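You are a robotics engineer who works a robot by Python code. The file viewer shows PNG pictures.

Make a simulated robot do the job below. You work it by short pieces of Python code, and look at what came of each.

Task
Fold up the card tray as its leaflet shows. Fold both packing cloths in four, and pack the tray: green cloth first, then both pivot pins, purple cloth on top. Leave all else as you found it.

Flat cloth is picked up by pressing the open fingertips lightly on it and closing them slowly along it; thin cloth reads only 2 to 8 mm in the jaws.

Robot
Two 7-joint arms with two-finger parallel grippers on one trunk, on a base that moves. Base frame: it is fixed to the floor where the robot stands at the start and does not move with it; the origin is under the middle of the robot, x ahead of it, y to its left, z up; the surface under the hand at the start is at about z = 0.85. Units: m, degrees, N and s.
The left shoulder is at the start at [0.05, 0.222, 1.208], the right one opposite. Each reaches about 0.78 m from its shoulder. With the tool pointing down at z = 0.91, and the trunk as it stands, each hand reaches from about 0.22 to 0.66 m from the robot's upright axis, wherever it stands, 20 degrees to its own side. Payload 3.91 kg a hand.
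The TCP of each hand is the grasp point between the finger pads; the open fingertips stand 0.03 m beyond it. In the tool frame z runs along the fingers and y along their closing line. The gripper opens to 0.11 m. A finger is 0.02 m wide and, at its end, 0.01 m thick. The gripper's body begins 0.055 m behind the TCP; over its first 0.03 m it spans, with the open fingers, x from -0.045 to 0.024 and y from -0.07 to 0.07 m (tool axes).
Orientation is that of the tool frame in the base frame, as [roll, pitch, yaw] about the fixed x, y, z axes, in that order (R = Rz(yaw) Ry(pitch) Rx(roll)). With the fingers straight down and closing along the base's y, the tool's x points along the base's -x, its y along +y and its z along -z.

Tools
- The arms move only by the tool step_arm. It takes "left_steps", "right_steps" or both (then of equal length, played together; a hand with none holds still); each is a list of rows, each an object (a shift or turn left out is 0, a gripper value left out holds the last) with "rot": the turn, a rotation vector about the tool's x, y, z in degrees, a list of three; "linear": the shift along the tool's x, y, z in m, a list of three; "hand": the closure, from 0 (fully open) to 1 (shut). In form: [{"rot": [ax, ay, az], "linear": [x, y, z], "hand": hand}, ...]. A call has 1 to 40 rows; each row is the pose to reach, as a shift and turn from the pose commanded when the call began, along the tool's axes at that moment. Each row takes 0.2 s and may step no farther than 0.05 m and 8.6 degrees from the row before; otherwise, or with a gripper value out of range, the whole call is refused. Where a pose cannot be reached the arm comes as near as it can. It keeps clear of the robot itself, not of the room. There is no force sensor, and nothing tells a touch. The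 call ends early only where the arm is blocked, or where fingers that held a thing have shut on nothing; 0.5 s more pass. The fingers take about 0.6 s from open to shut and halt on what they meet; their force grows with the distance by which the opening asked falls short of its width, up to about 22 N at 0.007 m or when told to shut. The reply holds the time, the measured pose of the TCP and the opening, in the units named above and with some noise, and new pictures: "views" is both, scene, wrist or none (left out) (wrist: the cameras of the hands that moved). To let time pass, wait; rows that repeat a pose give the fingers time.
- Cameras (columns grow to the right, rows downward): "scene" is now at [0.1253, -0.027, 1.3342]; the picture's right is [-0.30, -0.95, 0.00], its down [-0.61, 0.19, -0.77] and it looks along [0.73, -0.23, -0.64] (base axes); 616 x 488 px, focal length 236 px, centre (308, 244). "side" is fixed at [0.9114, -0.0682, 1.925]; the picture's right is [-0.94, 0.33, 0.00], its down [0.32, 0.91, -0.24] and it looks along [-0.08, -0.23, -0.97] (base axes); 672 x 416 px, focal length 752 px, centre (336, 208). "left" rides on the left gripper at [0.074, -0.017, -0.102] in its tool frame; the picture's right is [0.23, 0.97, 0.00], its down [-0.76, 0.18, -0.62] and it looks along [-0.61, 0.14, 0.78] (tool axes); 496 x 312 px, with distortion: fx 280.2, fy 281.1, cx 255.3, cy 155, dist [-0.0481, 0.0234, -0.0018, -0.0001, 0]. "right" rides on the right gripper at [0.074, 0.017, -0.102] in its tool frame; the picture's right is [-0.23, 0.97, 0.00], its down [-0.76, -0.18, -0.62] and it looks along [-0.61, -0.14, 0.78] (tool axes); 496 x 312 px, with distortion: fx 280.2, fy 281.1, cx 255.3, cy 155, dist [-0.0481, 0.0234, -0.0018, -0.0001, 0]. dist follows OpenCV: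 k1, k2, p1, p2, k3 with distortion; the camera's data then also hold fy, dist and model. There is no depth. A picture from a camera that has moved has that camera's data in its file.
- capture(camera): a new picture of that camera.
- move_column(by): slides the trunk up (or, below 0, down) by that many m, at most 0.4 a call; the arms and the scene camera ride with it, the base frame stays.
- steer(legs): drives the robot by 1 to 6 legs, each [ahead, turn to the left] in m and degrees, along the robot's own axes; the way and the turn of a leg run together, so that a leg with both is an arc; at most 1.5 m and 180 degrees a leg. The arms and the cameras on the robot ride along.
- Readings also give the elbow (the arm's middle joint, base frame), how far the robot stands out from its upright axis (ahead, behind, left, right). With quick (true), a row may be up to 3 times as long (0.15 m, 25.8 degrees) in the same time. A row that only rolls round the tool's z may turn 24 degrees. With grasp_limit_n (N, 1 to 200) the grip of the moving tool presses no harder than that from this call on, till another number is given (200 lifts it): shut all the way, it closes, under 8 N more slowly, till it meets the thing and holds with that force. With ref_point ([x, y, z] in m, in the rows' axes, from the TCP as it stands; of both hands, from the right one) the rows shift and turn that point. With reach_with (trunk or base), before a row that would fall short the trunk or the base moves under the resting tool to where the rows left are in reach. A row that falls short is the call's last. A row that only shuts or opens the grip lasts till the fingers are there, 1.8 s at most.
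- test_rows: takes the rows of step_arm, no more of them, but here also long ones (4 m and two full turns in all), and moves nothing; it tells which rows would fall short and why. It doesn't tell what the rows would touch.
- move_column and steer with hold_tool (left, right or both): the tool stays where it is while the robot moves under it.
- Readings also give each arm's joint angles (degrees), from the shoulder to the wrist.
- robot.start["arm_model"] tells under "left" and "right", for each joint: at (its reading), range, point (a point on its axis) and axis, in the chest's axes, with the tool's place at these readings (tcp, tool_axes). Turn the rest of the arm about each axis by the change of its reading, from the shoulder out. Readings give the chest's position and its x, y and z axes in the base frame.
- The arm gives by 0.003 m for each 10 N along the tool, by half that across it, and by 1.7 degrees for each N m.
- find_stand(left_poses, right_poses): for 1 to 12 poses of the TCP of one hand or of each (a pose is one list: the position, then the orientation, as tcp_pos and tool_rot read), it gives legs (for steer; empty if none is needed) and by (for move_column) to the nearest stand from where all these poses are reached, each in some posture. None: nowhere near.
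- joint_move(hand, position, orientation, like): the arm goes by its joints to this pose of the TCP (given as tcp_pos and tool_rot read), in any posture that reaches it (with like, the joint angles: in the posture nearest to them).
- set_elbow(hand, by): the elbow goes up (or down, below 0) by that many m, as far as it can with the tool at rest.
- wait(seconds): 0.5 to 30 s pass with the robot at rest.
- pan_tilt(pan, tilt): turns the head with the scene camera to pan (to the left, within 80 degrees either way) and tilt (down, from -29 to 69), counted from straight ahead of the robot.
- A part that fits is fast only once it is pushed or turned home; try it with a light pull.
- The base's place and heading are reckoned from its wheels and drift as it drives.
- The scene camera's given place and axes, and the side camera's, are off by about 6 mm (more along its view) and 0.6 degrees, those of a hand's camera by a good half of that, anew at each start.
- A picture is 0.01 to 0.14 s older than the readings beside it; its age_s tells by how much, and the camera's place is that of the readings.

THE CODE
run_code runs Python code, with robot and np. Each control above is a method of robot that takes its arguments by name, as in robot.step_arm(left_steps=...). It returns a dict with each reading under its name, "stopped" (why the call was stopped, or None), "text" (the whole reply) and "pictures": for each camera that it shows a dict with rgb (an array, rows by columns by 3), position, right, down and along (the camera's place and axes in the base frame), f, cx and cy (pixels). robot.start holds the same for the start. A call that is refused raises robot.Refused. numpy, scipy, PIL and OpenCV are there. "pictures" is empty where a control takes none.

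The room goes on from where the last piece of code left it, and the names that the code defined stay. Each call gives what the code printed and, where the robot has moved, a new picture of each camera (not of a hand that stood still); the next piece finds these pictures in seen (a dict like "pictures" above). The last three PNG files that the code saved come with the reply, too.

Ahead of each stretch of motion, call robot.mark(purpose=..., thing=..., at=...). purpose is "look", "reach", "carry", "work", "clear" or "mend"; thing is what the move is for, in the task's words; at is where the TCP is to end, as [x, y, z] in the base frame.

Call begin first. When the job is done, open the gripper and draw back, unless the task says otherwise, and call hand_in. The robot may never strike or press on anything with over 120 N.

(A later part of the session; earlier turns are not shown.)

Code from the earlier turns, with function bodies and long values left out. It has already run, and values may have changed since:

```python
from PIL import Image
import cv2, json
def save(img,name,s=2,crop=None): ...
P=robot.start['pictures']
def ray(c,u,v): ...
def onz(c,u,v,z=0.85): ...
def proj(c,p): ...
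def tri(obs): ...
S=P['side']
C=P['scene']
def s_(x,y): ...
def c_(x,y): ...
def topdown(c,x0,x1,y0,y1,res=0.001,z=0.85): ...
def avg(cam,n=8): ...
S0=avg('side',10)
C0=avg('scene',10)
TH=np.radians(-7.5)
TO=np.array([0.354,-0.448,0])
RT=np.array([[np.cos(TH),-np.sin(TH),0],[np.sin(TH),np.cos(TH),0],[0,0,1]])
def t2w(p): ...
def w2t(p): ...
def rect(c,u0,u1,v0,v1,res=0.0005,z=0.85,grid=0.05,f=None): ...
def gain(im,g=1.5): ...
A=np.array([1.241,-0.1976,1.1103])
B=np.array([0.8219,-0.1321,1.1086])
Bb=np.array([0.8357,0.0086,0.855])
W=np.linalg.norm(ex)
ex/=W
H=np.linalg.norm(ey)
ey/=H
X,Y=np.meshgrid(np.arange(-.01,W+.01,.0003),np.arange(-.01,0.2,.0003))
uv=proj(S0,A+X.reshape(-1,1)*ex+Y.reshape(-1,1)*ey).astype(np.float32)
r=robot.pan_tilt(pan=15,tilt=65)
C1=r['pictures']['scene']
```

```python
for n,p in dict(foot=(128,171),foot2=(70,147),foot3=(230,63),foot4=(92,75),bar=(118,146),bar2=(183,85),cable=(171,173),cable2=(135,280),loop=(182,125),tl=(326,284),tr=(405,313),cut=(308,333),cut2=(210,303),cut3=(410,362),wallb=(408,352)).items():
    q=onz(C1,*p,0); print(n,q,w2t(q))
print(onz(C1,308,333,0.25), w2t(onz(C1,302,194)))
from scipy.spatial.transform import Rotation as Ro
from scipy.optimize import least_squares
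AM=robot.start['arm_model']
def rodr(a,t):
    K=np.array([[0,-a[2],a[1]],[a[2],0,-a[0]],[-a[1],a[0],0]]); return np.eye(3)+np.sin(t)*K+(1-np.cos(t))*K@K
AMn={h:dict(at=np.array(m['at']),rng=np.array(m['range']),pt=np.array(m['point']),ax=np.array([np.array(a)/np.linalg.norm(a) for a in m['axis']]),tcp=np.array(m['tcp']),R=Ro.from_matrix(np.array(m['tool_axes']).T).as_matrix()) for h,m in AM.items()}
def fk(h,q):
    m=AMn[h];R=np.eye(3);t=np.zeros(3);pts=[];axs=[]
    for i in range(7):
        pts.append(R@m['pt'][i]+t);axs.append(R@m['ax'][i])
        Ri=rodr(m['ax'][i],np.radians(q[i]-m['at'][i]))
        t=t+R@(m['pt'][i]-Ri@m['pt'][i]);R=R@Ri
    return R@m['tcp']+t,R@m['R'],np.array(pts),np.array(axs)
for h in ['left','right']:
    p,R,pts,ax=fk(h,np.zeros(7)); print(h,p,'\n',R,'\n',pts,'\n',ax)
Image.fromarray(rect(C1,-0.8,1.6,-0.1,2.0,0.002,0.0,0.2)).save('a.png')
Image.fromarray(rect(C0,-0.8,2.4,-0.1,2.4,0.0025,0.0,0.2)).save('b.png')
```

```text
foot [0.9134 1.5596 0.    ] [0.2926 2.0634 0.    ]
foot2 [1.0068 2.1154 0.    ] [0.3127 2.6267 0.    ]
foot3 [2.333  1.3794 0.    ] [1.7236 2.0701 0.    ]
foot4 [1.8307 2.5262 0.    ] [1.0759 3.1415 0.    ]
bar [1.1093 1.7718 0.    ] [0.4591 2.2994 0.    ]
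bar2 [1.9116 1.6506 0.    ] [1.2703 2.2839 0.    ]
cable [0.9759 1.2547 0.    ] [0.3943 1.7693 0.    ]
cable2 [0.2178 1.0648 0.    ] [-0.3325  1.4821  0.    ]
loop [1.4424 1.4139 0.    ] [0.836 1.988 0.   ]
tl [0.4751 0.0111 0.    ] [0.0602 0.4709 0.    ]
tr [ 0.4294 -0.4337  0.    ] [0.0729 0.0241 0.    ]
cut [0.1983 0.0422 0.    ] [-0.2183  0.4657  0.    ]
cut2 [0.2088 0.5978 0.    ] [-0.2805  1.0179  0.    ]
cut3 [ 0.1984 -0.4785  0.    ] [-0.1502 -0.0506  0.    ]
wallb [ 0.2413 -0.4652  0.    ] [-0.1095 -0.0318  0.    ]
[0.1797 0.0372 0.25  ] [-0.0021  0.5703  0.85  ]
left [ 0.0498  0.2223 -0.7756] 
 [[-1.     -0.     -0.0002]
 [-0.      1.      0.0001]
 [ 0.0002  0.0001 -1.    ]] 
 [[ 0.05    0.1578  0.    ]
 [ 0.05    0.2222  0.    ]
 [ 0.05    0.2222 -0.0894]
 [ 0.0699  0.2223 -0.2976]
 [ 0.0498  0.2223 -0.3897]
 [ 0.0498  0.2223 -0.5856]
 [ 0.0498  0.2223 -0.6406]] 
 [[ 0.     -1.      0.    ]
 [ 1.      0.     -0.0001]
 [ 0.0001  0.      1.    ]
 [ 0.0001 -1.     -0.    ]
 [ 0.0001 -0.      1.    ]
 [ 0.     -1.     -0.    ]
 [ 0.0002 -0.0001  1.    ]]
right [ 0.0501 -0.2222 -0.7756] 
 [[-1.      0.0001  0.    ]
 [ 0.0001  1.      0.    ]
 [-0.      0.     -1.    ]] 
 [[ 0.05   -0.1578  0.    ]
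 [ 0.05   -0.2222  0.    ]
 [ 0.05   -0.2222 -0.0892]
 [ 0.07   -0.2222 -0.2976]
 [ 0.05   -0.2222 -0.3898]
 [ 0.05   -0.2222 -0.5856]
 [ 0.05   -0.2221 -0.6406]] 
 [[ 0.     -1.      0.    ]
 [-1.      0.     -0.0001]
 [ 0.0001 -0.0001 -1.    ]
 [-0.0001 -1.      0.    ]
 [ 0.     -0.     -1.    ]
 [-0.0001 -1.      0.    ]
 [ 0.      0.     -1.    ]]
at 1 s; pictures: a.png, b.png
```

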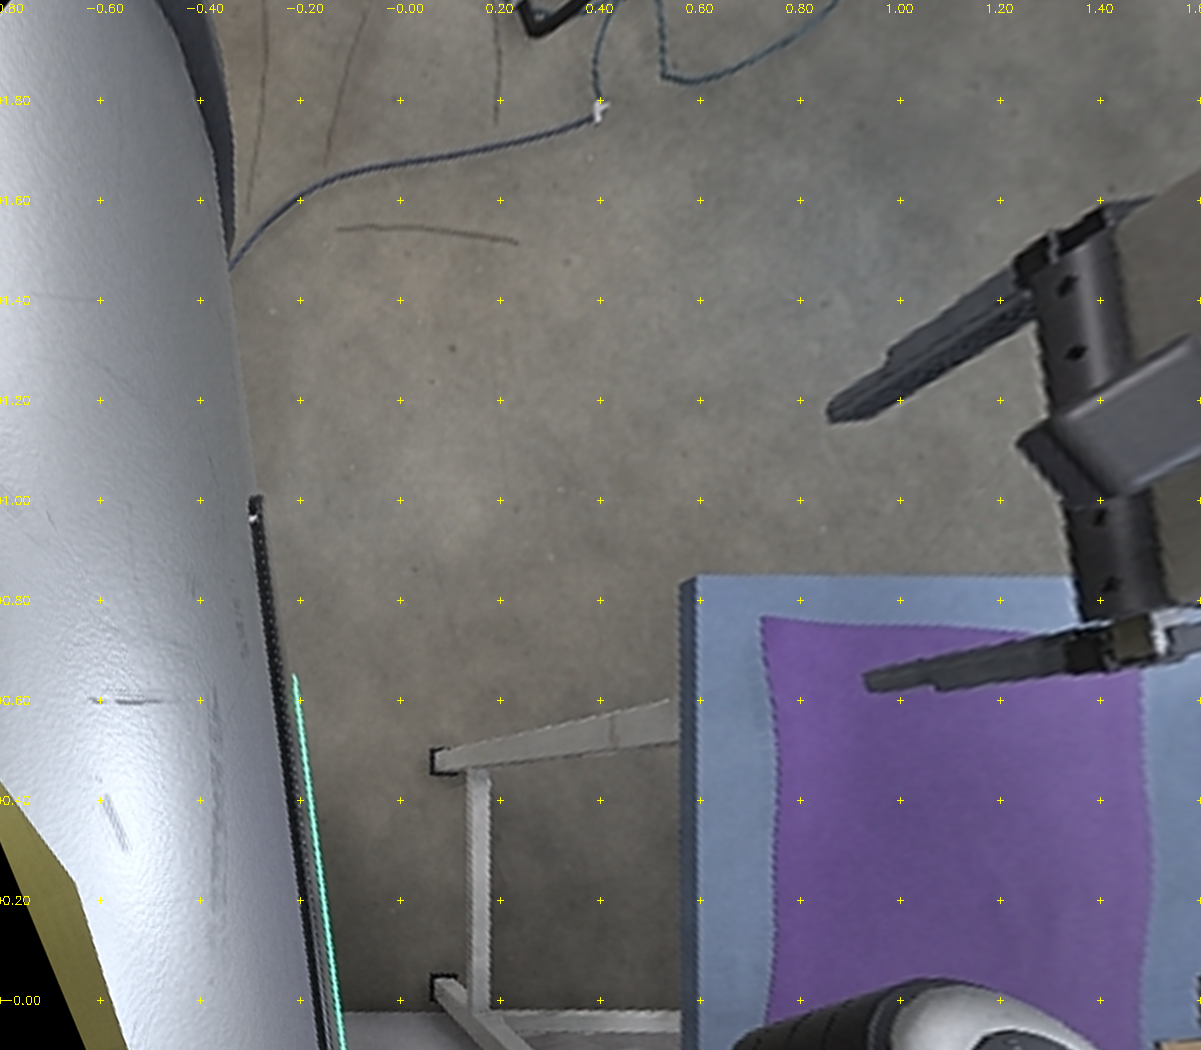

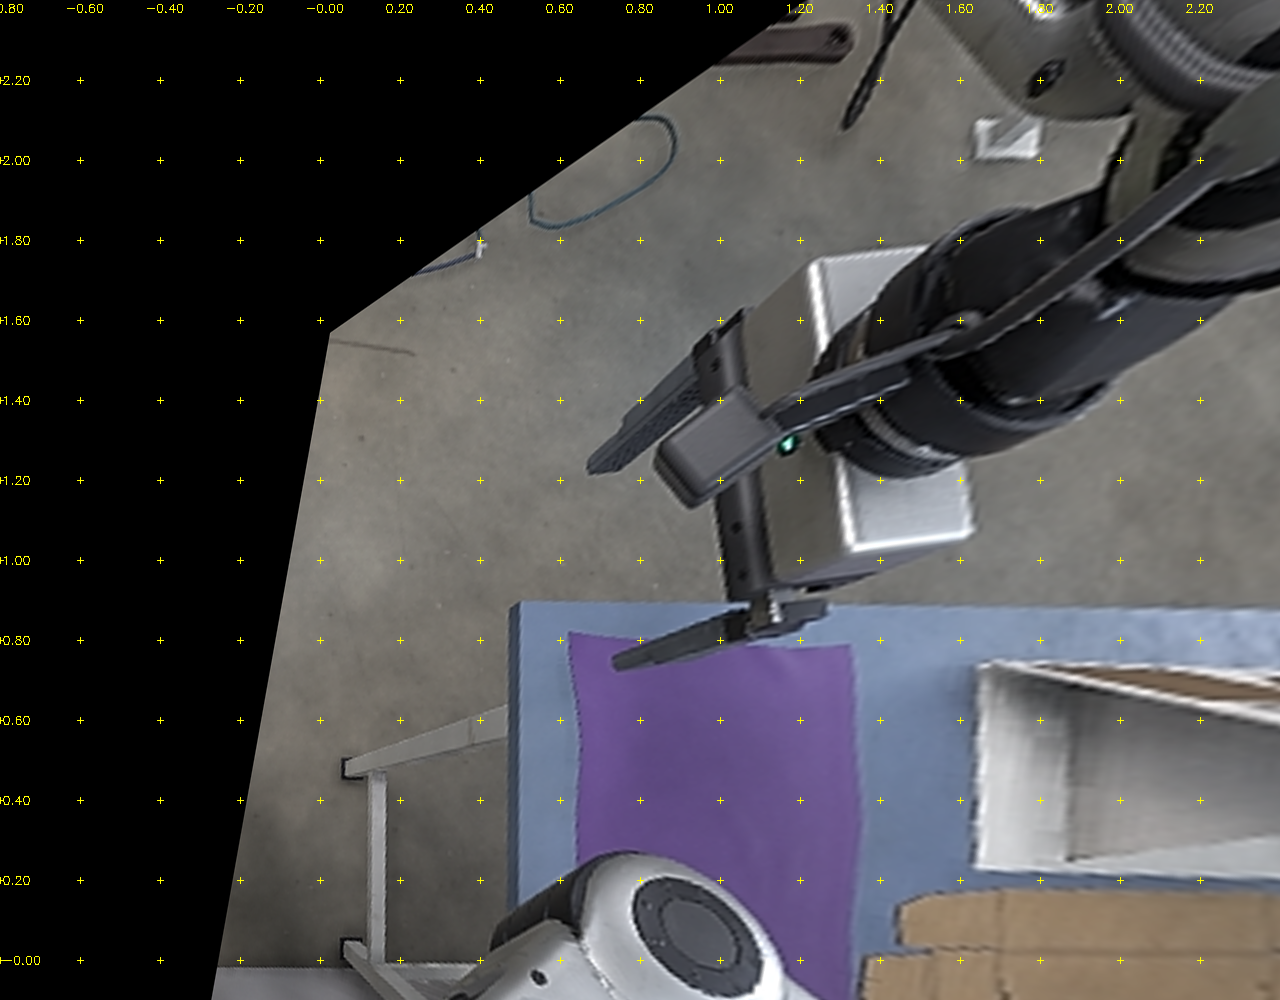

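```python
L0=avg('left',8);R0=avg('right',8);C1=avg('scene',6)
def gam(im,g=0.6): return (255*(im/255.)**g).astype(np.uint8)
a=np.hstack([gam(L0['rgb'][50:200,10:160]),gam(L0['rgb'][100:250,320:470])])
b=np.hstack([gam(R0['rgb'][105:255,40:190]),gam(R0['rgb'][55:205,345:495])])
save(np.vstack([a,b]),'a.png',4.5)
save(gam(C1['rgb']),'b.png',8,(240,20,390,180))
save(gam(S0['rgb']),'c.png',8,(560,0,672,120))
```

```text
at 1 s; pictures: a.png, b.png, c.png
```

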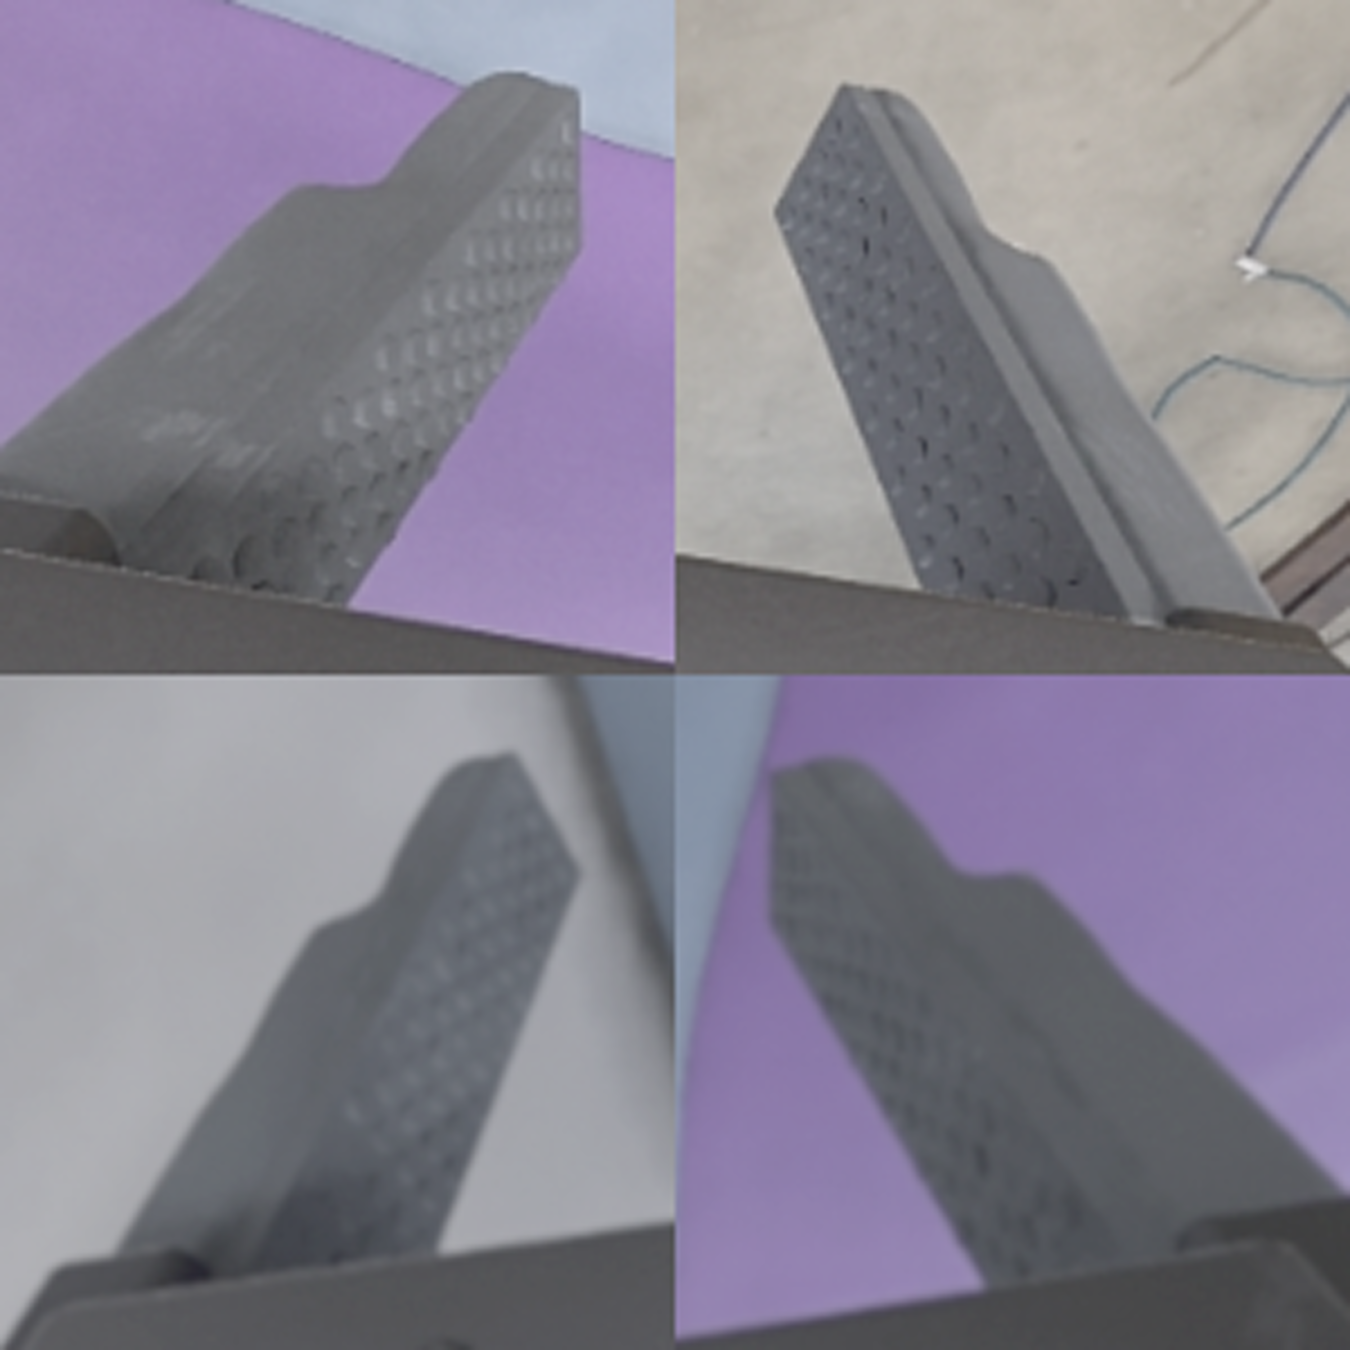

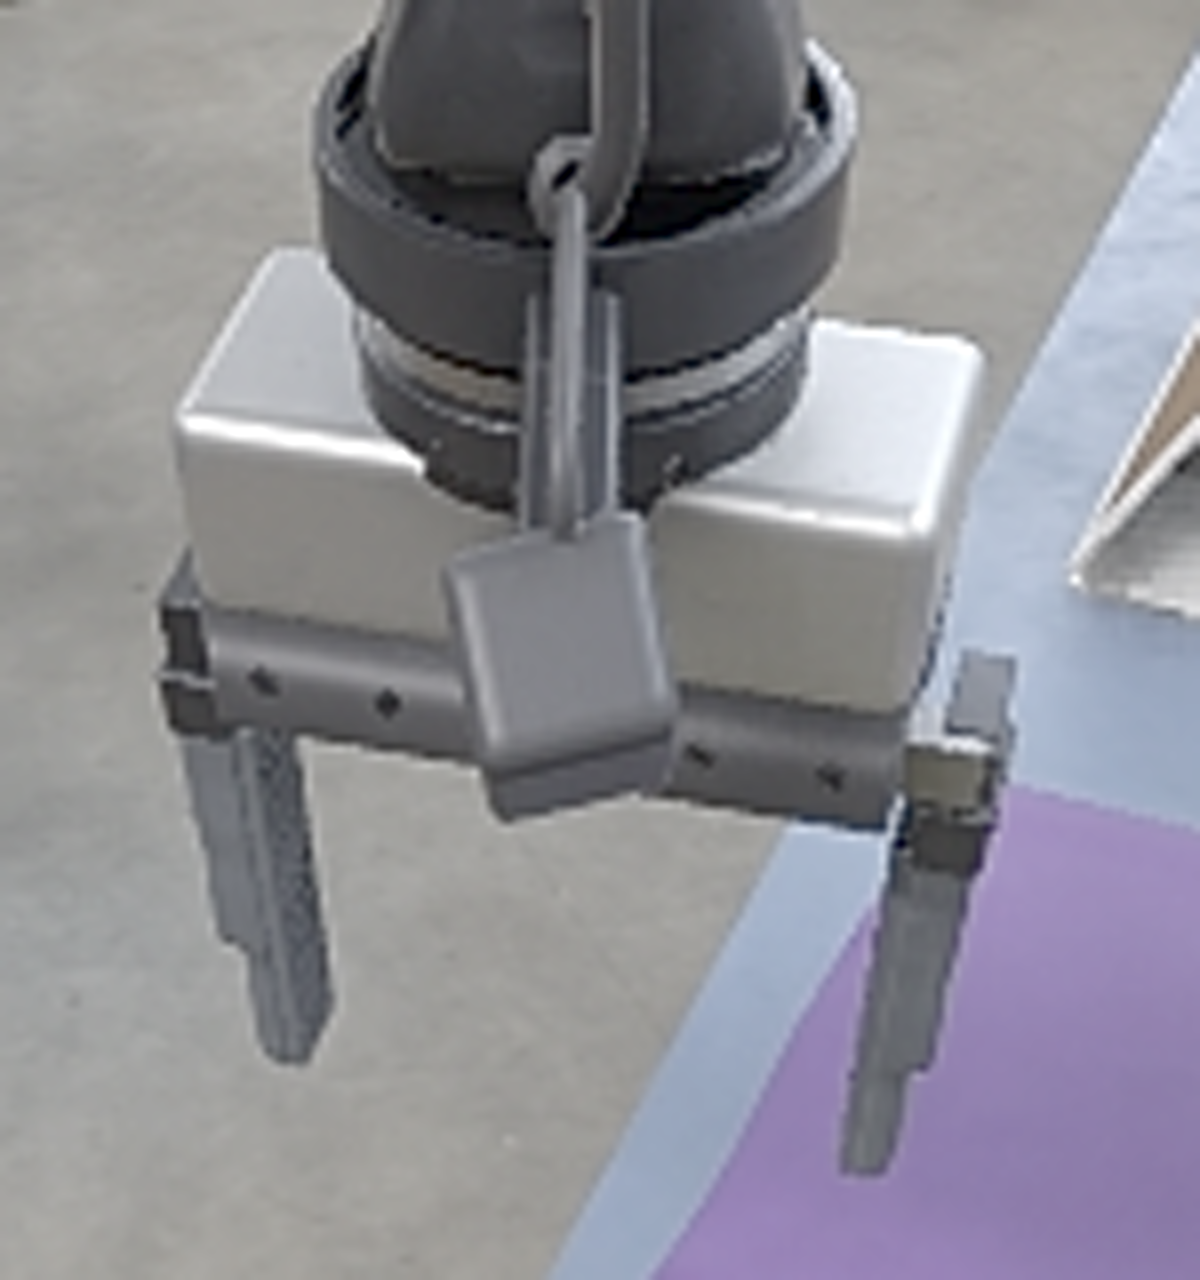

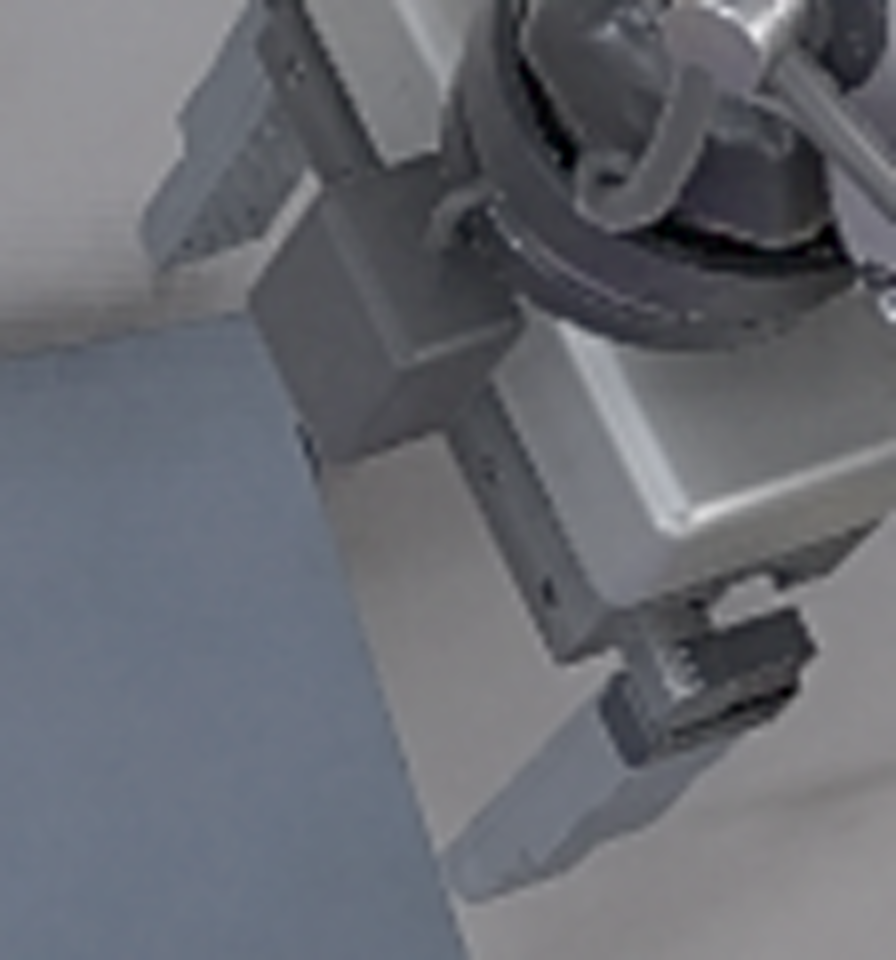

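```python
def Rz(d): return Ro.from_euler('z',d,degrees=True).as_matrix()
def rv(a,d): 
    a=np.array(a,float); return Ro.from_rotvec(a/np.linalg.norm(a)*np.radians(d)).as_matrix()
def tool(xaz,tilt=0,taz=0):
    """tool down, camera side (tool x) toward azimuth xaz; then fingers tilted by tilt toward azimuth taz"""
    x=np.array([np.cos(np.radians(xaz)),np.sin(np.radians(xaz)),0]);z=np.array([0,0,-1.]);R=np.stack([x,np.cross(z,x),z],1)
    if tilt:
        d=np.array([np.cos(np.radians(taz)),np.sin(np.radians(taz)),0]);R=rv(np.cross(z,d),tilt)@R
    return R
LU,LF,EO,LT=0.2976,0.288,0.02,0.19
RNG=AMn['left']['rng']
R0t=np.diag([-1.,1,-1])
def ik_all(h,p,R,sw=np.arange(-180,180,5.)):
    """p,R in chest frame. returns list of (swivel,q,elbow)"""
    s=1 if h=='left' else -1
    M=np.diag([1,s,1.]);p=M@p;R=M@R@M
    S=np.array([0.05,0.2222,0]);W=p-LT*R[:,2];d=W-S;D=np.linalg.norm(d)
    a=np.hypot(LU,EO);b=np.hypot(LF,EO)
    c=(D*D-a*a-b*b)/(2*a*b)
    if abs(c)>1: return []
    q4=np.arccos(c)+np.arctan2(EO,LU)+np.arctan2(EO,LF)
    R4=rodr([0,-1,0],q4);E0=np.array([EO,0,-LU]);W0=E0+R4@np.array([-EO,0,-LF])
    n0=W0/D;e0=E0-n0*(E0@n0);e0/=np.linalg.norm(e0);F0=np.stack([n0,e0,np.cross(n0,e0)],1)
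    n=d/D;r1=np.array([0,0,-1.])-n*(-n[2]);r1/=np.linalg.norm(r1);r2=np.cross(n,r1)
    out=[]
    for w in sw:
        e=np.cos(np.radians(w))*r1+np.sin(np.radians(w))*r2
        Rs=np.stack([n,e,np.cross(n,e)],1)@F0.T
        a1,a2,a3=Ro.from_matrix(Rs).as_euler('YXZ',degrees=True)
        Rw=(Rs@R4).T@R@R0t.T
        b1,b2,b3=Ro.from_matrix(Rw).as_euler('ZYZ',degrees=True)
        wr=lambda x:(x+180)%360-180
        for sh in [(-a1,a2,a3),(wr(-a1+180),wr(180-a2),wr(a3+180))]:
            for ww in [(b1,-b2,b3),(wr(b1+180),b2,wr(b3+180))]:
                q=np.array([*sh,np.degrees(q4),*ww])
                if h=='right': q[6]*=-1
                out.append((w,q,M@(S+Rs@E0)))
    return out
def margin(q): return min((q-RNG[:,0]).min(),(RNG[:,1]-q).min())
for h in ['left','right']:
    p,R,pts,_=fk(h,AMn[h]['at'])
    o=min(ik_all(h,p,R,np.arange(-180,180,1.)),key=lambda o:np.abs(o[1]-AMn[h]['at']).sum());print(h,o,AMn[h]['at'])
print(robot.find_stand(right_poses=[[0.64,-0.11,0.88,180,0,90],[0.30,-0.11,0.885,180,0,90]],left_poses=[[0.64,0.11,0.88,180,0,-90],[0.30,0.11,0.885,180,0,-90]]))
```

```text
left (np.float64(82.0), array([  85.5834,   32.7784,  -79.1465,  110.3789,  -90.5458,   99.2239, -102.9497]), array([ 0.3104,  0.3668, -0.0163])) [  85.14   32.69  -78.62  110.37  -90.81   99.63 -102.95]
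right (np.float64(-57.0), array([  63.7159,  -23.4393,   55.4954,   99.6187,  112.0002,  115.2328, -116.3115]), array([ 0.3057, -0.1189, -0.1137])) [ 63.77 -23.5   55.58  99.64 111.92 115.16 116.28]
{'stopped': None, 'text': 'legs: [[0.075, 0.0]]\nby: -0.2', 'legs': [[0.075, 0.0]], 'by': -0.2, 'pictures': {}}
at 1 s; pictures: scene, side
```

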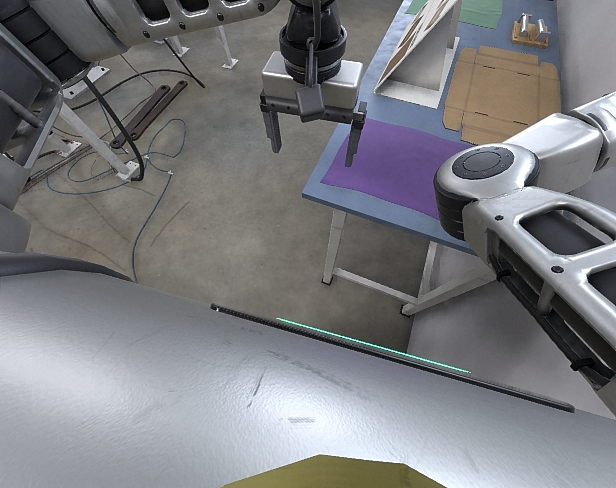

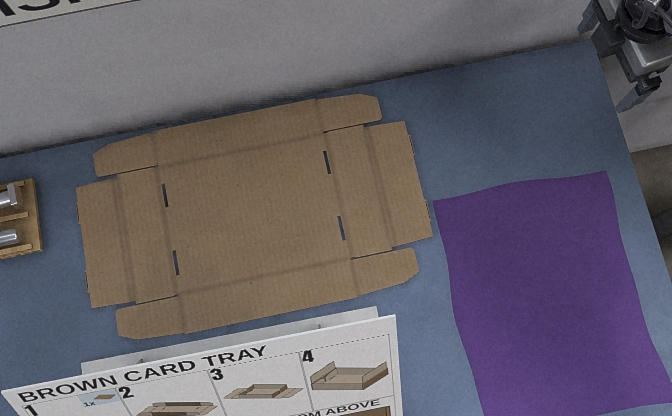

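```python
_ik=ik_all
def ik_all(h,p,R,sw=np.arange(-180,180,5.)):
    o=_ik(h,p,R,sw)
    if h=='right':
        for a in o: a[1][6]*=-1
    return o
from scipy.spatial import cKDTree
pts=[]
for u in np.arange(0.418,0.852,0.008):
    for t in np.linspace(0,1,32):
        pts.append([u,0.52+(0.368-0.52)*t,0.85+0.265*t])
for u in [0.505,0.76]:
    for t in np.linspace(0,1,24): pts.append([u,0.345+(0.39-0.345)*t,0.85+0.22*t])
STK=cKDTree(np.array(pts))
def chest2t(st):
    u,v,hd,z=st; return Rz(hd),np.array([u,v,z])
def body_pts(h,p,R,E):
    s=1 if h=='left' else -1
    S=np.array([0.05,s*0.2222,0]);W=p-LT*R[:,2]
    L=[(S+(E-S)*t,0.052) for t in np.linspace(0,1,8)]+[(E+(W-E)*t,0.045) for t in np.linspace(0.1,1,9)]
    L+=[(W+R[:,2]*0.05,0.042)]
    for y in(-0.045,0,0.045):
        for z in(-0.08,-0.10): L.append((p+R@[-0.005,y,z],0.033))
    L.append((p+R@[0.078,-s*0.012,-0.112],0.025))
    return np.array([l[0] for l in L]),np.array([l[1] for l in L])
def room_clear(st,h,p,R,E):
    Rc,tc=chest2t(st);B,r=body_pts(h,p,R,E);B=B@Rc.T+tc
    return (STK.query(B)[0]-r).min(),(B[:,1]+0.02-r).min()
def chest_clear(h,p,R,E):
    B,r=body_pts(h,p,R,E);B=B[7:];r=r[7:]
    d=np.maximum(np.abs(B-[0,0,-0.2])-[0.12,0.15,0.25],0); return (np.linalg.norm(d,axis=1)-r).min()
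def evalp(st,h,pt,Rt,sws=(30,50,70,90,110)):
    Rc,tc=chest2t(st);p=Rc.T@(np.array(pt)-tc);R=Rc.T@Rt
    res=[]
    for w in sws:
        o=[a for a in ik_all(h,p,R,[w]) if a[1][5]>0]
        if not o: return 'unreach %.3f'%np.linalg.norm(p-LT*R[:,2]-[0.05,0.2222*(1 if h=='left' else -1),0])
        a=max(o,key=lambda a:margin(a[1]));c=room_clear(st,h,p,R,a[2])
        res.append('%d:m%3d s%4d w%4d'%(w,margin(a[1]),c[0]*1000,c[1]*1000))
    return 'xy(%.2f,%.2f) q4=%d q7=%d ch%d | '%(p[0],p[1],a[1][3],a[1][6],1000*chest_clear(h,p,R,a[2]))+' | '.join(res)
for st in [(0.17,0.80,-90,1.208),(0.10,0.78,-90,1.208),(0.08,0.78,-80,1.208),(0.05,0.78,-90,1.208)]:
    print(st)
    for h,u,xa in [('left',0.285,180),('left',0.285,0),('left',0.285,90),('right',0.06,180),('right',0.06,0),('right',0.06,90)]:
        for v,z in [(0.22,0.88),(0.38,1.02),(0.53,0.885)]:
            print(h,xa,v,evalp(st,h,[u,v,z],tool(xa),(45,70,95)))
```

```text
180 0.53 xy(0.27,0.11) q4=131 q7=7 ch72 | 45:m  2 s  94 w 472 | 70:m 12 s  85 w 472 | 95:m 12 s  86 w 472
left 0 0.22 xy(0.58,0.11) q4=43 q7=124 ch191 | 45:m 23 s   5 w 161 | 70:m 30 s  -4 w 161 | 95:m 33 s  -4 w 161
left 0 0.38 xy(0.42,0.11) q4=105 q7=160 ch215 | 45:m-10 s  36 w 322 | 70:m  8 s  37 w 322 | 95:m 11 s  37 w 322
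left 0 0.53 xy(0.27,0.11) q4=131 q7=-172 ch72 | 45:m  2 s  82 w 472 | 70:m -4 s  82 w 472 | 95:m  0 s  82 w 472
left 90 0.22 xy(0.58,0.11) q4=43 q7=-145 ch191 | 45:m 19 s   5 w 194 | 70:m 24 s  -4 w 194 | 95:m 26 s  -4 w 194
left 90 0.38 xy(0.42,0.11) q4=105 q7=-109 ch197 | 45:m-10 s  36 w 355 | 70:m  8 s  46 w 355 | 95:m 28 s  55 w 355
left 90 0.53 xy(0.27,0.11) q4=131 q7=-82 ch47 | 45:m  2 s  74 w 505 | 70:m 12 s  74 w 505 | 95:m 12 s  74 w 477
right 180 0.22 xy(0.58,-0.11) q4=43 q7=124 ch190 | 45:m 23 s 344 w 161 | 70:m 31 s 344 w 161 | 95:m 32 s 344 w 161
right 180 0.38 xy(0.42,-0.11) q4=105 q7=160 ch214 | 45:m-10 s 319 w 322 | 70:m  8 s 319 w 322 | 95:m 11 s 319 w 322
right 180 0.53 xy(0.27,-0.11) q4=130 q7=-171 ch72 | 45:m  2 s 321 w 472 | 70:m -5 s 321 w 472 | 95:m  0 s 321 w 472
right 0 0.22 xy(0.58,-0.11) q4=43 q7=-55 ch190 | 45:m 23 s 319 w 161 | 70:m 31 s 319 w 161 | 95:m 32 s 319 w 161
right 0 0.38 xy(0.42,-0.11) q4=105 q7=-19 ch214 | 45:m-10 s 255 w 322 | 70:m  8 s 255 w 322 | 95:m 28 s 255 w 322
right 0 0.53 xy(0.27,-0.11) q4=130 q7=8 ch72 | 45:m  2 s 263 w 472 | 70:m 13 s 263 w 472 | 95:m 13 s 263 w 472
right 90 0.22 xy(0.58,-0.11) q4=43 q7=-145 ch190 | 45:m 19 s 338 w 194 | 70:m 24 s 338 w 194 | 95:m 26 s 338 w 194
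right 90 0.38 xy(0.42,-0.11) q4=105 q7=-109 ch197 | 45:m-10 s 280 w 355 | 70:m  8 s 280 w 355 | 95:m 28 s 280 w 355
right 90 0.53 xy(0.27,-0.11) q4=130 q7=-81 ch47 | 45:m  2 s 285 w 505 | 70:m 13 s 285 w 505 | 95:m 13 s 285 w 474
(0.1, 0.78, -90, 1.208)
left 180 0.22 xy(0.56,0.18) q4=58 q7=-54 ch217 | 45:m 18 s   7 w 161 | 70:m 28 s  -4 w 161 | 95:m 40 s  -6 w 161
left 180 0.38 xy(0.40,0.18) q4=114 q7=-25 ch205 | 45:m-12 s  43 w 322 | 70:m  7 s  54 w 322 | 95:m 29 s  82 w 322
left 180 0.53 xy(0.25,0.18) q4=138 q7=-2 ch60 | 45:m  2 s  97 w 472 | 70:m  5 s  97 w 472 | 95:m  5 s  97 w 472
left 0 0.22 xy(0.56,0.18) q4=58 q7=125 ch217 | 45:m 18 s   7 w 161 | 70:m 28 s  -4 w 161 | 95:m 40 s  -6 w 161
left 0 0.38 xy(0.40,0.18) q4=114 q7=154 ch203 | 45:m-12 s  37 w 322 | 70:m  7 s  37 w 322 | 95:m 17 s  37 w 322
left 0 0.53 xy(0.25,0.18) q4=138 q7=177 ch57 | 45:m  2 s  82 w 472 | 70:m  5 s  82 w 472 | 95:m -5 s  82 w 472
left 90 0.22 xy(0.56,0.18) q4=58 q7=-144 ch217 | 45:m 16 s   7 w 194 | 70:m 24 s  -4 w 194 | 95:m 27 s  -6 w 194
left 90 0.38 xy(0.40,0.18) q4=114 q7=-115 ch178 | 45:m-12 s  43 w 355 | 70:m  7 s  54 w 355 | 95:m 29 s  55 w 355
left 90 0.53 xy(0.25,0.18) q4=138 q7=-92 ch31 | 45:m  2 s  74 w 505 | 70:m  5 s  74 w 505 | 95:m  5 s  74 w 505
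right 180 0.22 xy(0.56,-0.04) q4=43 q7=132 ch178 | 45:m 20 s 344 w 161 | 70:m 24 s 344 w 161 | 95:m 25 s 344 w 161
right 180 0.38 xy(0.40,-0.04) q4=103 q7=170 ch200 | 45:m -9 s 319 w 322 | 70:m  3 s 319 w 322 | 95:m  1 s 319 w 322
right 180 0.53 xy(0.25,-0.04) q4=126 q7=-158 ch52 | 45:m -4 s 321 w 472 | 70:m  2 s 321 w 460 | 95:m 13 s 321 w 415
right 0 0.22 xy(0.56,-0.04) q4=43 q7=-47 ch178 | 45:m 20 s 319 w 161 | 70:m 24 s 319 w 161 | 95:m 25 s 319 w 161
right 0 0.38 xy(0.40,-0.04) q4=103 q7=-9 ch200 | 45:m -9 s 255 w 322 | 70:m  9 s 255 w 322 | 95:m 28 s 255 w 322
right 0 0.53 xy(0.25,-0.04) q4=126 q7=21 ch52 | 45:m  2 s 263 w 472 | 70:m 17 s 263 w 460 | 95:m 17 s 263 w 415
right 90 0.22 xy(0.56,-0.04) q4=43 q7=-137 ch178 | 45:m 20 s 338 w 194 | 70:m 24 s 338 w 194 | 95:m 25 s 338 w 194
right 90 0.38 xy(0.40,-0.04) q4=103 q7=-99 ch177 | 45:m -9 s 280 w 355 | 70:m  9 s 280 w 355 | 95:m 28 s 280 w 355
right 90 0.53 xy(0.25,-0.04) q4=126 q7=-68 ch26 | 45:m  2 s 285 w 505 | 70:m 17 s 285 w 460 | 95:m 17 s 285 w 415
(0.08, 0.78, -80, 1.208)
left 180 0.22 xy(0.59,0.10) q4=37 q7=-67 ch185 | 45:m 25 s  45 w 162 | 70:m 28 s  35 w 162 | 95:m 29 s  35 w 162
left 180 0.38 xy(0.43,0.13) q4=104 q7=-33 ch221 | 45:m -9 s  63 w 322 | 70:m  8 s  69 w 322 | 95:m 28 s  90 w 322
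left 180 0.53 xy(0.28,0.16) q4=132 q7=-12 ch87 | 45:m  2 s  97 w 472 | 70:m 11 s  97 w 472 | 95:m 11 s  97 w 472
left 0 0.22 xy(0.59,0.10) q4=37 q7=112 ch185 | 45:m 25 s  45 w 162 | 70:m 28 s  35 w 162 | 95:m 29 s  35 w 162
left 0 0.38 xy(0.43,0.13) q4=104 q7=146 ch221 | 45:m -9 s  37 w 322 | 70:m  8 s  37 w 322 | 95:m 25 s  37 w 322
left 0 0.53 xy(0.28,0.16) q4=132 q7=167 ch84 | 45:m  2 s  82 w 472 | 70:m 11 s  82 w 472 | 95:m  4 s  82 w 472
left 90 0.22 xy(0.59,0.10) q4=37 q7=-157 ch185 | 45:m  7 s  45 w 195 | 70:m 12 s  35 w 195 | 95:m 14 s  35 w 195
left 90 0.38 xy(0.43,0.13) q4=104 q7=-123 ch205 | 45:m -9 s  55 w 355 | 70:m  8 s  55 w 355 | 95:m 28 s  55 w 355
left 90 0.53 xy(0.28,0.16) q4=132 q7=-102 ch58 | 45:m  2 s  74 w 505 | 70:m 11 s  74 w 505 | 95:m 11 s  74 w 505
right 180 0.22 xy(0.55,-0.12) q4=59 q7=143 ch205 | 45:m 18 s 344 w 162 | 70:m 28 s 344 w 162 | 95:m 28 s 344 w 162
right 180 0.38 xy(0.39,-0.09) q4=110 q7=177 ch194 | 45:m-11 s 319 w 322 | 70:m -4 s 319 w 322 | 95:m -5 s 319 w 322
right 180 0.53 xy(0.24,-0.06) q4=130 q7=-149 ch46 | 45:m -3 s 321 w 472 | 70:m 11 s 321 w 416 | 95:m 13 s 321 w 371
right 0 0.22 xy(0.55,-0.12) q4=59 q7=-36 ch205 | 45:m 18 s 319 w 162 | 70:m 28 s 319 w 162 | 95:m 40 s 319 w 162
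right 0 0.38 xy(0.39,-0.09) q4=110 q7=-2 ch192 | 45:m-11 s 255 w 322 | 70:m  8 s 255 w 322 | 95:m 29 s 255 w 322
right 0 0.53 xy(0.24,-0.06) q4=130 q7=30 ch44 | 45:m  2 s 263 w 472 | 70:m 13 s 263 w 416 | 95:m 13 s 263 w 371
right 90 0.22 xy(0.55,-0.12) q4=59 q7=-126 ch205 | 45:m 18 s 338 w 195 | 70:m 28 s 338 w 195 | 95:m 40 s 338 w 195
right 90 0.38 xy(0.39,-0.09) q4=110 q7=-92 ch170 | 45:m-11 s 280 w 355 | 70:m  8 s 280 w 355 | 95:m 29 s 280 w 355
right 90 0.53 xy(0.24,-0.06) q4=130 q7=-59 ch22 | 45:m  2 s 285 w 490 | 70:m 13 s 285 w 416 | 95:m 13 s 285 w 371
(0.05, 0.78, -90, 1.208)
left 180 0.22 xy(0.56,0.23) q4=59 q7=-60 ch228 | 45:m 18 s  28 w 161 | 70:m 28 s  12 w 161 | 95:m 40 s  10 w 161
left 180 0.38 xy(0.40,0.23) q4=114 q7=-33 ch218 | 45:m-12 s  59 w 322 | 70:m  7 s  68 w 322 | 95:m 29 s  91 w 322
left 180 0.53 xy(0.25,0.23) q4=139 q7=-16 ch90 | 45:m  2 s  97 w 472 | 70:m  4 s  97 w 472 | 95:m  4 s  97 w 472
left 0 0.22 xy(0.56,0.23) q4=59 q7=119 ch228 | 45:m 18 s  28 w 161 | 70:m 28 s  12 w 161 | 95:m 40 s  10 w 161
left 0 0.38 xy(0.40,0.23) q4=114 q7=146 ch215 | 45:m-12 s  37 w 322 | 70:m  7 s  37 w 322 | 95:m 25 s  37 w 322
left 0 0.53 xy(0.25,0.23) q4=139 q7=163 ch83 | 45:m  2 s  82 w 472 | 70:m  4 s  82 w 472 | 95:m  4 s  82 w 472
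left 90 0.22 xy(0.56,0.23) q4=59 q7=-150 ch228 | 45:m 11 s  28 w 194 | 70:m 18 s  12 w 194 | 95:m 21 s  10 w 194
left 90 0.38 xy(0.40,0.23) q4=114 q7=-123 ch189 | 45:m-12 s  55 w 355 | 70:m  7 s  55 w 355 | 95:m 29 s  55 w 355
left 90 0.53 xy(0.25,0.23) q4=139 q7=-106 ch64 | 45:m  2 s  74 w 505 | 70:m  4 s  74 w 505 | 95:m  4 s  74 w 505
right 180 0.22 xy(0.56,0.01) q4=28 q7=129 ch160 | 45:m 10 s 344 w 161 | 70:m 13 s 344 w 161 | 95:m 13 s 344 w 161
right 180 0.38 xy(0.40,0.01) q4=96 q7=172 ch198 | 45:m -7 s 319 w 322 | 70:m  0 s 319 w 322 | 95:m  0 s 319 w 322
right 180 0.53 xy(0.25,0.01) q4=118 q7=-156 ch52 | 45:m -7 s 321 w 472 | 70:m  6 s 321 w 442 | 95:m 15 s 321 w 405
right 0 0.22 xy(0.56,0.01) q4=28 q7=-50 ch160 | 45:m 10 s 319 w 161 | 70:m 13 s 319 w 161 | 95:m 13 s 319 w 161
right 0 0.38 xy(0.40,0.01) q4=96 q7=-7 ch198 | 45:m -7 s 255 w 322 | 70:m  9 s 255 w 322 | 95:m 28 s 255 w 322
right 0 0.53 xy(0.25,0.01) q4=118 q7=23 ch52 | 45:m  3 s 263 w 472 | 70:m 20 s 263 w 442 | 95:m 25 s 263 w 405
right 90 0.22 xy(0.56,0.01) q4=28 q7=-140 ch160 | 45:m 10 s 338 w 194 | 70:m 13 s 338 w 194 | 95:m 13 s 338 w 194
right 90 0.38 xy(0.40,0.01) q4=96 q7=-97 ch177 | 45:m -7 s 280 w 355 | 70:m  9 s 280 w 355 | 95:m 28 s 280 w 355
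right 90 0.53 xy(0.25,0.01) q4=118 q7=-66 ch26 | 45:m  3 s 285 w 505 | 70:m 20 s 285 w 442 | 95:m 25 s 285 w 405
at 1 s; pictures: none, as the robot has not moved
```

```python
from scipy.interpolate import PchipInterpolator
TH0,TO0=TH,TO.copy();RT0=RT.copy()
def t2w0(p): return np.array(p,float)@RT0.T+TO0
def w2t0(p): return (np.array(p,float)-TO0)@RT0
def camT(c,side=False):
    R_,O_=(RT0,TO0) if side else (RT,TO)
    d=dict(c);d['position']=(np.array(c['position'])-O_)@R_
    for k in['right','down','along']: d[k]=np.array(c[k])@R_
    return d
LAST=[robot.start]
def stand(r=None):
    r=r or LAST[0];x,y,h=r['robot x, y, heading'];c=np.array(r['chest position']);p=w2t(c)
    return (p[0],p[1],h-np.degrees(TH),c[2])
def show(r):
    LAST[0]=r
    print('t',r.get('time'),'stopped',r['stopped'],'stand',np.round(stand(r),3),'out',r['stands out'])
    for h in['left','right']:
        print(' ',h,np.round(meas(h,r),4),'q',r[h+'_joint angles'],'elb',np.round(w2t(r[h+'_elbow']),3))
def p2R(k): return tool(k[3],np.hypot(k[4],k[5]),np.degrees(np.arctan2(k[5],k[4])))
def R2p(R,near=0):
    z=R[:,2];t=np.degrees(np.arccos(np.clip(-z[2],-1,1)));az=np.arctan2(z[1],z[0])
    Rt=tool(0,t,np.degrees(az))@tool(0).T;x=Rt.T@R[:,0];xa=np.degrees(np.arctan2(x[1],x[0]));xa=near+(xa-near+180)%360-180
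    return xa,t*np.cos(az),t*np.sin(az)
CMD={}
def meas(h,r=None):
    """[u,v,z of the fingertips' middle, camera azimuth, tilt u, tilt v, gap]"""
    r=r or LAST[0];R=RT.T@Ro.from_euler('xyz',r[h+'_tool_rot'],degrees=True).as_matrix()
    p=w2t(r[h+'_tcp_pos'])+0.03*R[:,2]
    return np.array([*p,*R2p(R,CMD[h][3] if h in CMD else 0),r[h+'_finger_gap']])
def tcpw(k): return [float(x) for x in np.round(t2w(np.array(k[:3])-0.03*p2R(k)[:,2]),4)]
def rotw(k): return [float(x) for x in Ro.from_matrix(RT@p2R(k)).as_euler('xyz',degrees=True)]
robot.mark(purpose="reach",thing="leaflet and purple cloth",at=[0.75,0.05,1.05])
r=robot.steer(legs=[[0.10,58],[0.50,0]]);show(r)
```

```text
t 7.0 stopped None stand [-0.138  0.913 66.9    1.208] out [0.48, 0.29, 0.43, 0.42]
  left [  -0.0705    1.3116    1.0182 -113.3       0.       -0.        0.1101] q [85.1, 32.8, -78.6, 110.4, -90.8, 99.6, -103.0] elb [-0.353  1.343  1.19 ]
  right [   0.3541    1.1803    0.9906 -113.2      -0.0394   -0.0919    0.1101] q [63.8, -23.5, 55.6, 99.6, 111.9, 115.1, 116.2] elb [0.092 1.149 1.095]
at 7 s; pictures: scene, right, left, side
```

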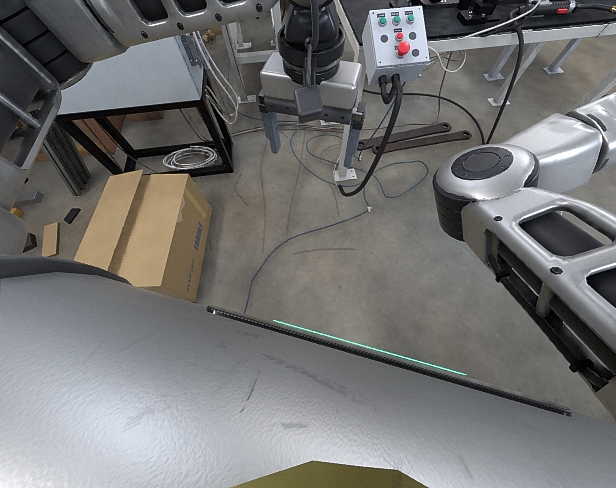

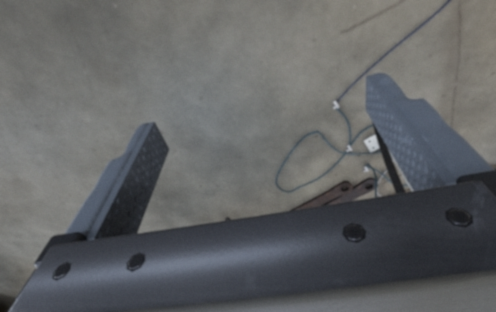

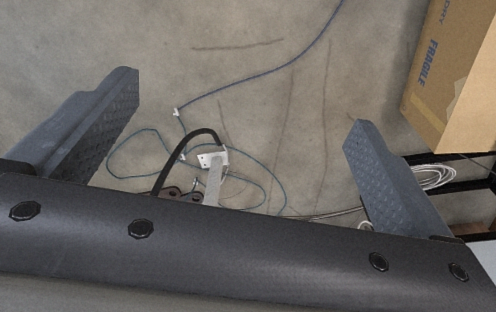

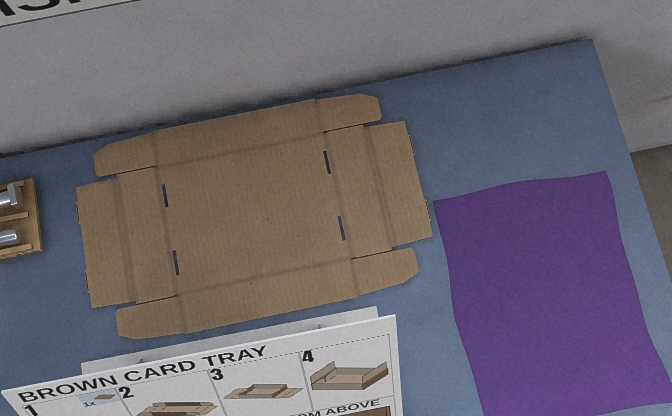

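```python
c=camT(seen['scene'])
for p,z in [((212,208),0),((197,302),0),((188,175),0.3),((160,283),0.3),((75,257),0.3)]: print(onz(c,*p,z))
def chest_pose(k,st=None):
    Rc,tc=chest2t(st or stand());R=p2R(k);return Rc.T@(np.array(k[:3])-0.03*R[:,2]-tc),Rc.T@R
def kfromchest(p,xaz,gap=0.11,st=None):
    st=st or stand();Rc,tc=chest2t(st);q=Rc@np.array([p[0],p[1],0])+tc
    return np.array([q[0],q[1],p[2],xaz+st[2],0,0,gap])
def natq(h,k,w=75,st=None):
    p,R=chest_pose(k,st);o=[a for a in ik_all(h,p,R,[w]) if a[1][5]>0]
    return max(o,key=lambda a:margin(a[1]))[1]
k=kfromchest([0.38,-0.19,0.99],100)
q=natq('right',k);print(k,q)
robot.mark(purpose="reach",thing="purple cloth",at=tcpw(k))
r=robot.joint_move(hand='right',position=tcpw(k),orientation=rotw(k),like=[float(x) for x in q]);show(r)
```

```text
[-0.6132  1.9635 -0.    ]
[-0.6761  1.3558  0.    ]
[-0.6331  1.9788  0.3   ]
[-0.7101  1.3827  0.3   ]
[-1.1093  1.5626  0.3   ]
[  0.1863   1.1882   0.99   166.9      0.       0.       0.11  ] [ 70.3052  49.88   -66.3935 119.0501 -97.1657 103.2152 -34.2668]
t 13.1 stopped None stand [-0.137  0.914 66.9    1.208] out [0.45, 0.29, 0.43, 0.5]
  left [  -0.0701    1.3126    1.018  -113.2       0.       -0.        0.1101] q [85.1, 32.8, -78.6, 110.4, -90.8, 99.6, -103.0] elb [-0.353  1.343  1.19 ]
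  right [  0.1863   1.1887   0.9902 166.9002   0.1427   0.1721   0.1101] q [69.7, 49.8, -65.6, 119.4, -97.6, 103.7, -34.1] elb [0.362 0.969 1.144]
at 13 s; pictures: scene, right, side
```

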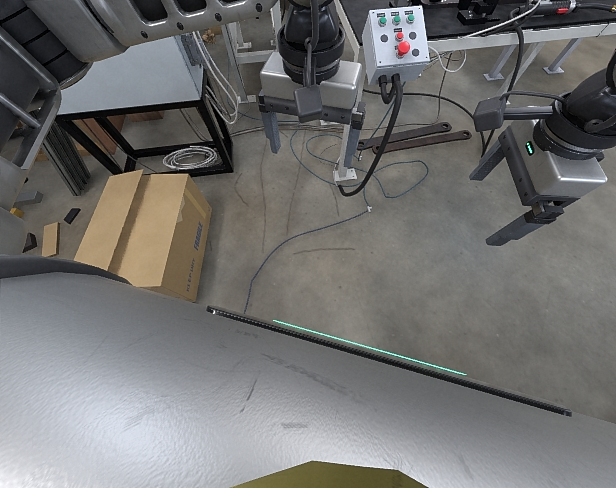

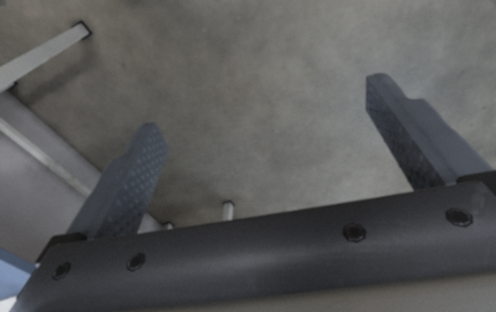

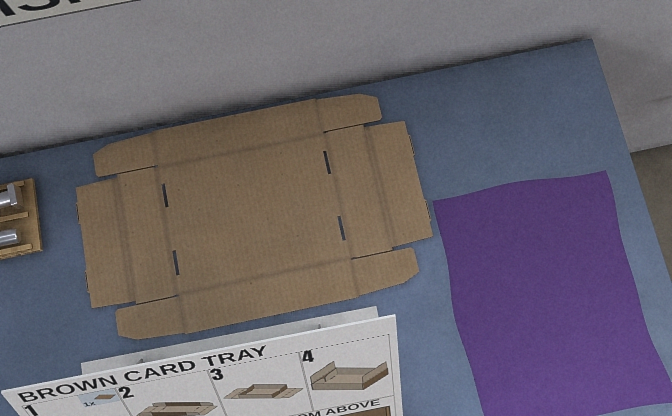

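```python
robot.mark(purpose="reach",thing="leaflet and purple cloth",at=tcpw([0.21,0.52,1.018,0,0,0]))
r=robot.steer(legs=[[0.251,-146.5]]);show(r)
robot.mark(purpose="look",thing="leaflet",at=r['left_tcp_pos'])
r=robot.pan_tilt(pan=12,tilt=45);show(r)
C2=avg('scene',8);save(C2['rgb'],'a.png',2.5)
```

```text
t 19.5 stopped None stand [  0.051   0.894 -82.1     1.208] out [0.45, 0.29, 0.43, 0.5]
  left [ 0.199   0.5183  1.018  97.9     0.      0.      0.1101] q [85.1, 32.8, -78.6, 110.4, -90.8, 99.7, -103.0] elb [0.458 0.638 1.19 ]
  right [-0.084   0.4915  0.9896 18.0002 -0.0333 -0.2211  0.1101] q [69.6, 49.7, -65.6, 119.3, -97.6, 103.6, -34.1] elb [-0.348  0.589  1.144]
t 20.7 stopped None stand [  0.051   0.894 -82.1     1.208] out [0.45, 0.29, 0.43, 0.5]
  left [ 0.1991  0.5181  1.018  97.9     0.      0.      0.1101] q [85.1, 32.8, -78.6, 110.4, -90.8, 99.7, -103.0] elb [0.458 0.638 1.19 ]
  right [-0.0842  0.4914  0.9897 18.0002 -0.0333 -0.2211  0.1101] q [69.6, 49.7, -65.6, 119.3, -97.7, 103.6, -34.1] elb [-0.348  0.589  1.144]
at 21 s; pictures: scene, right, left, side, a.png
```

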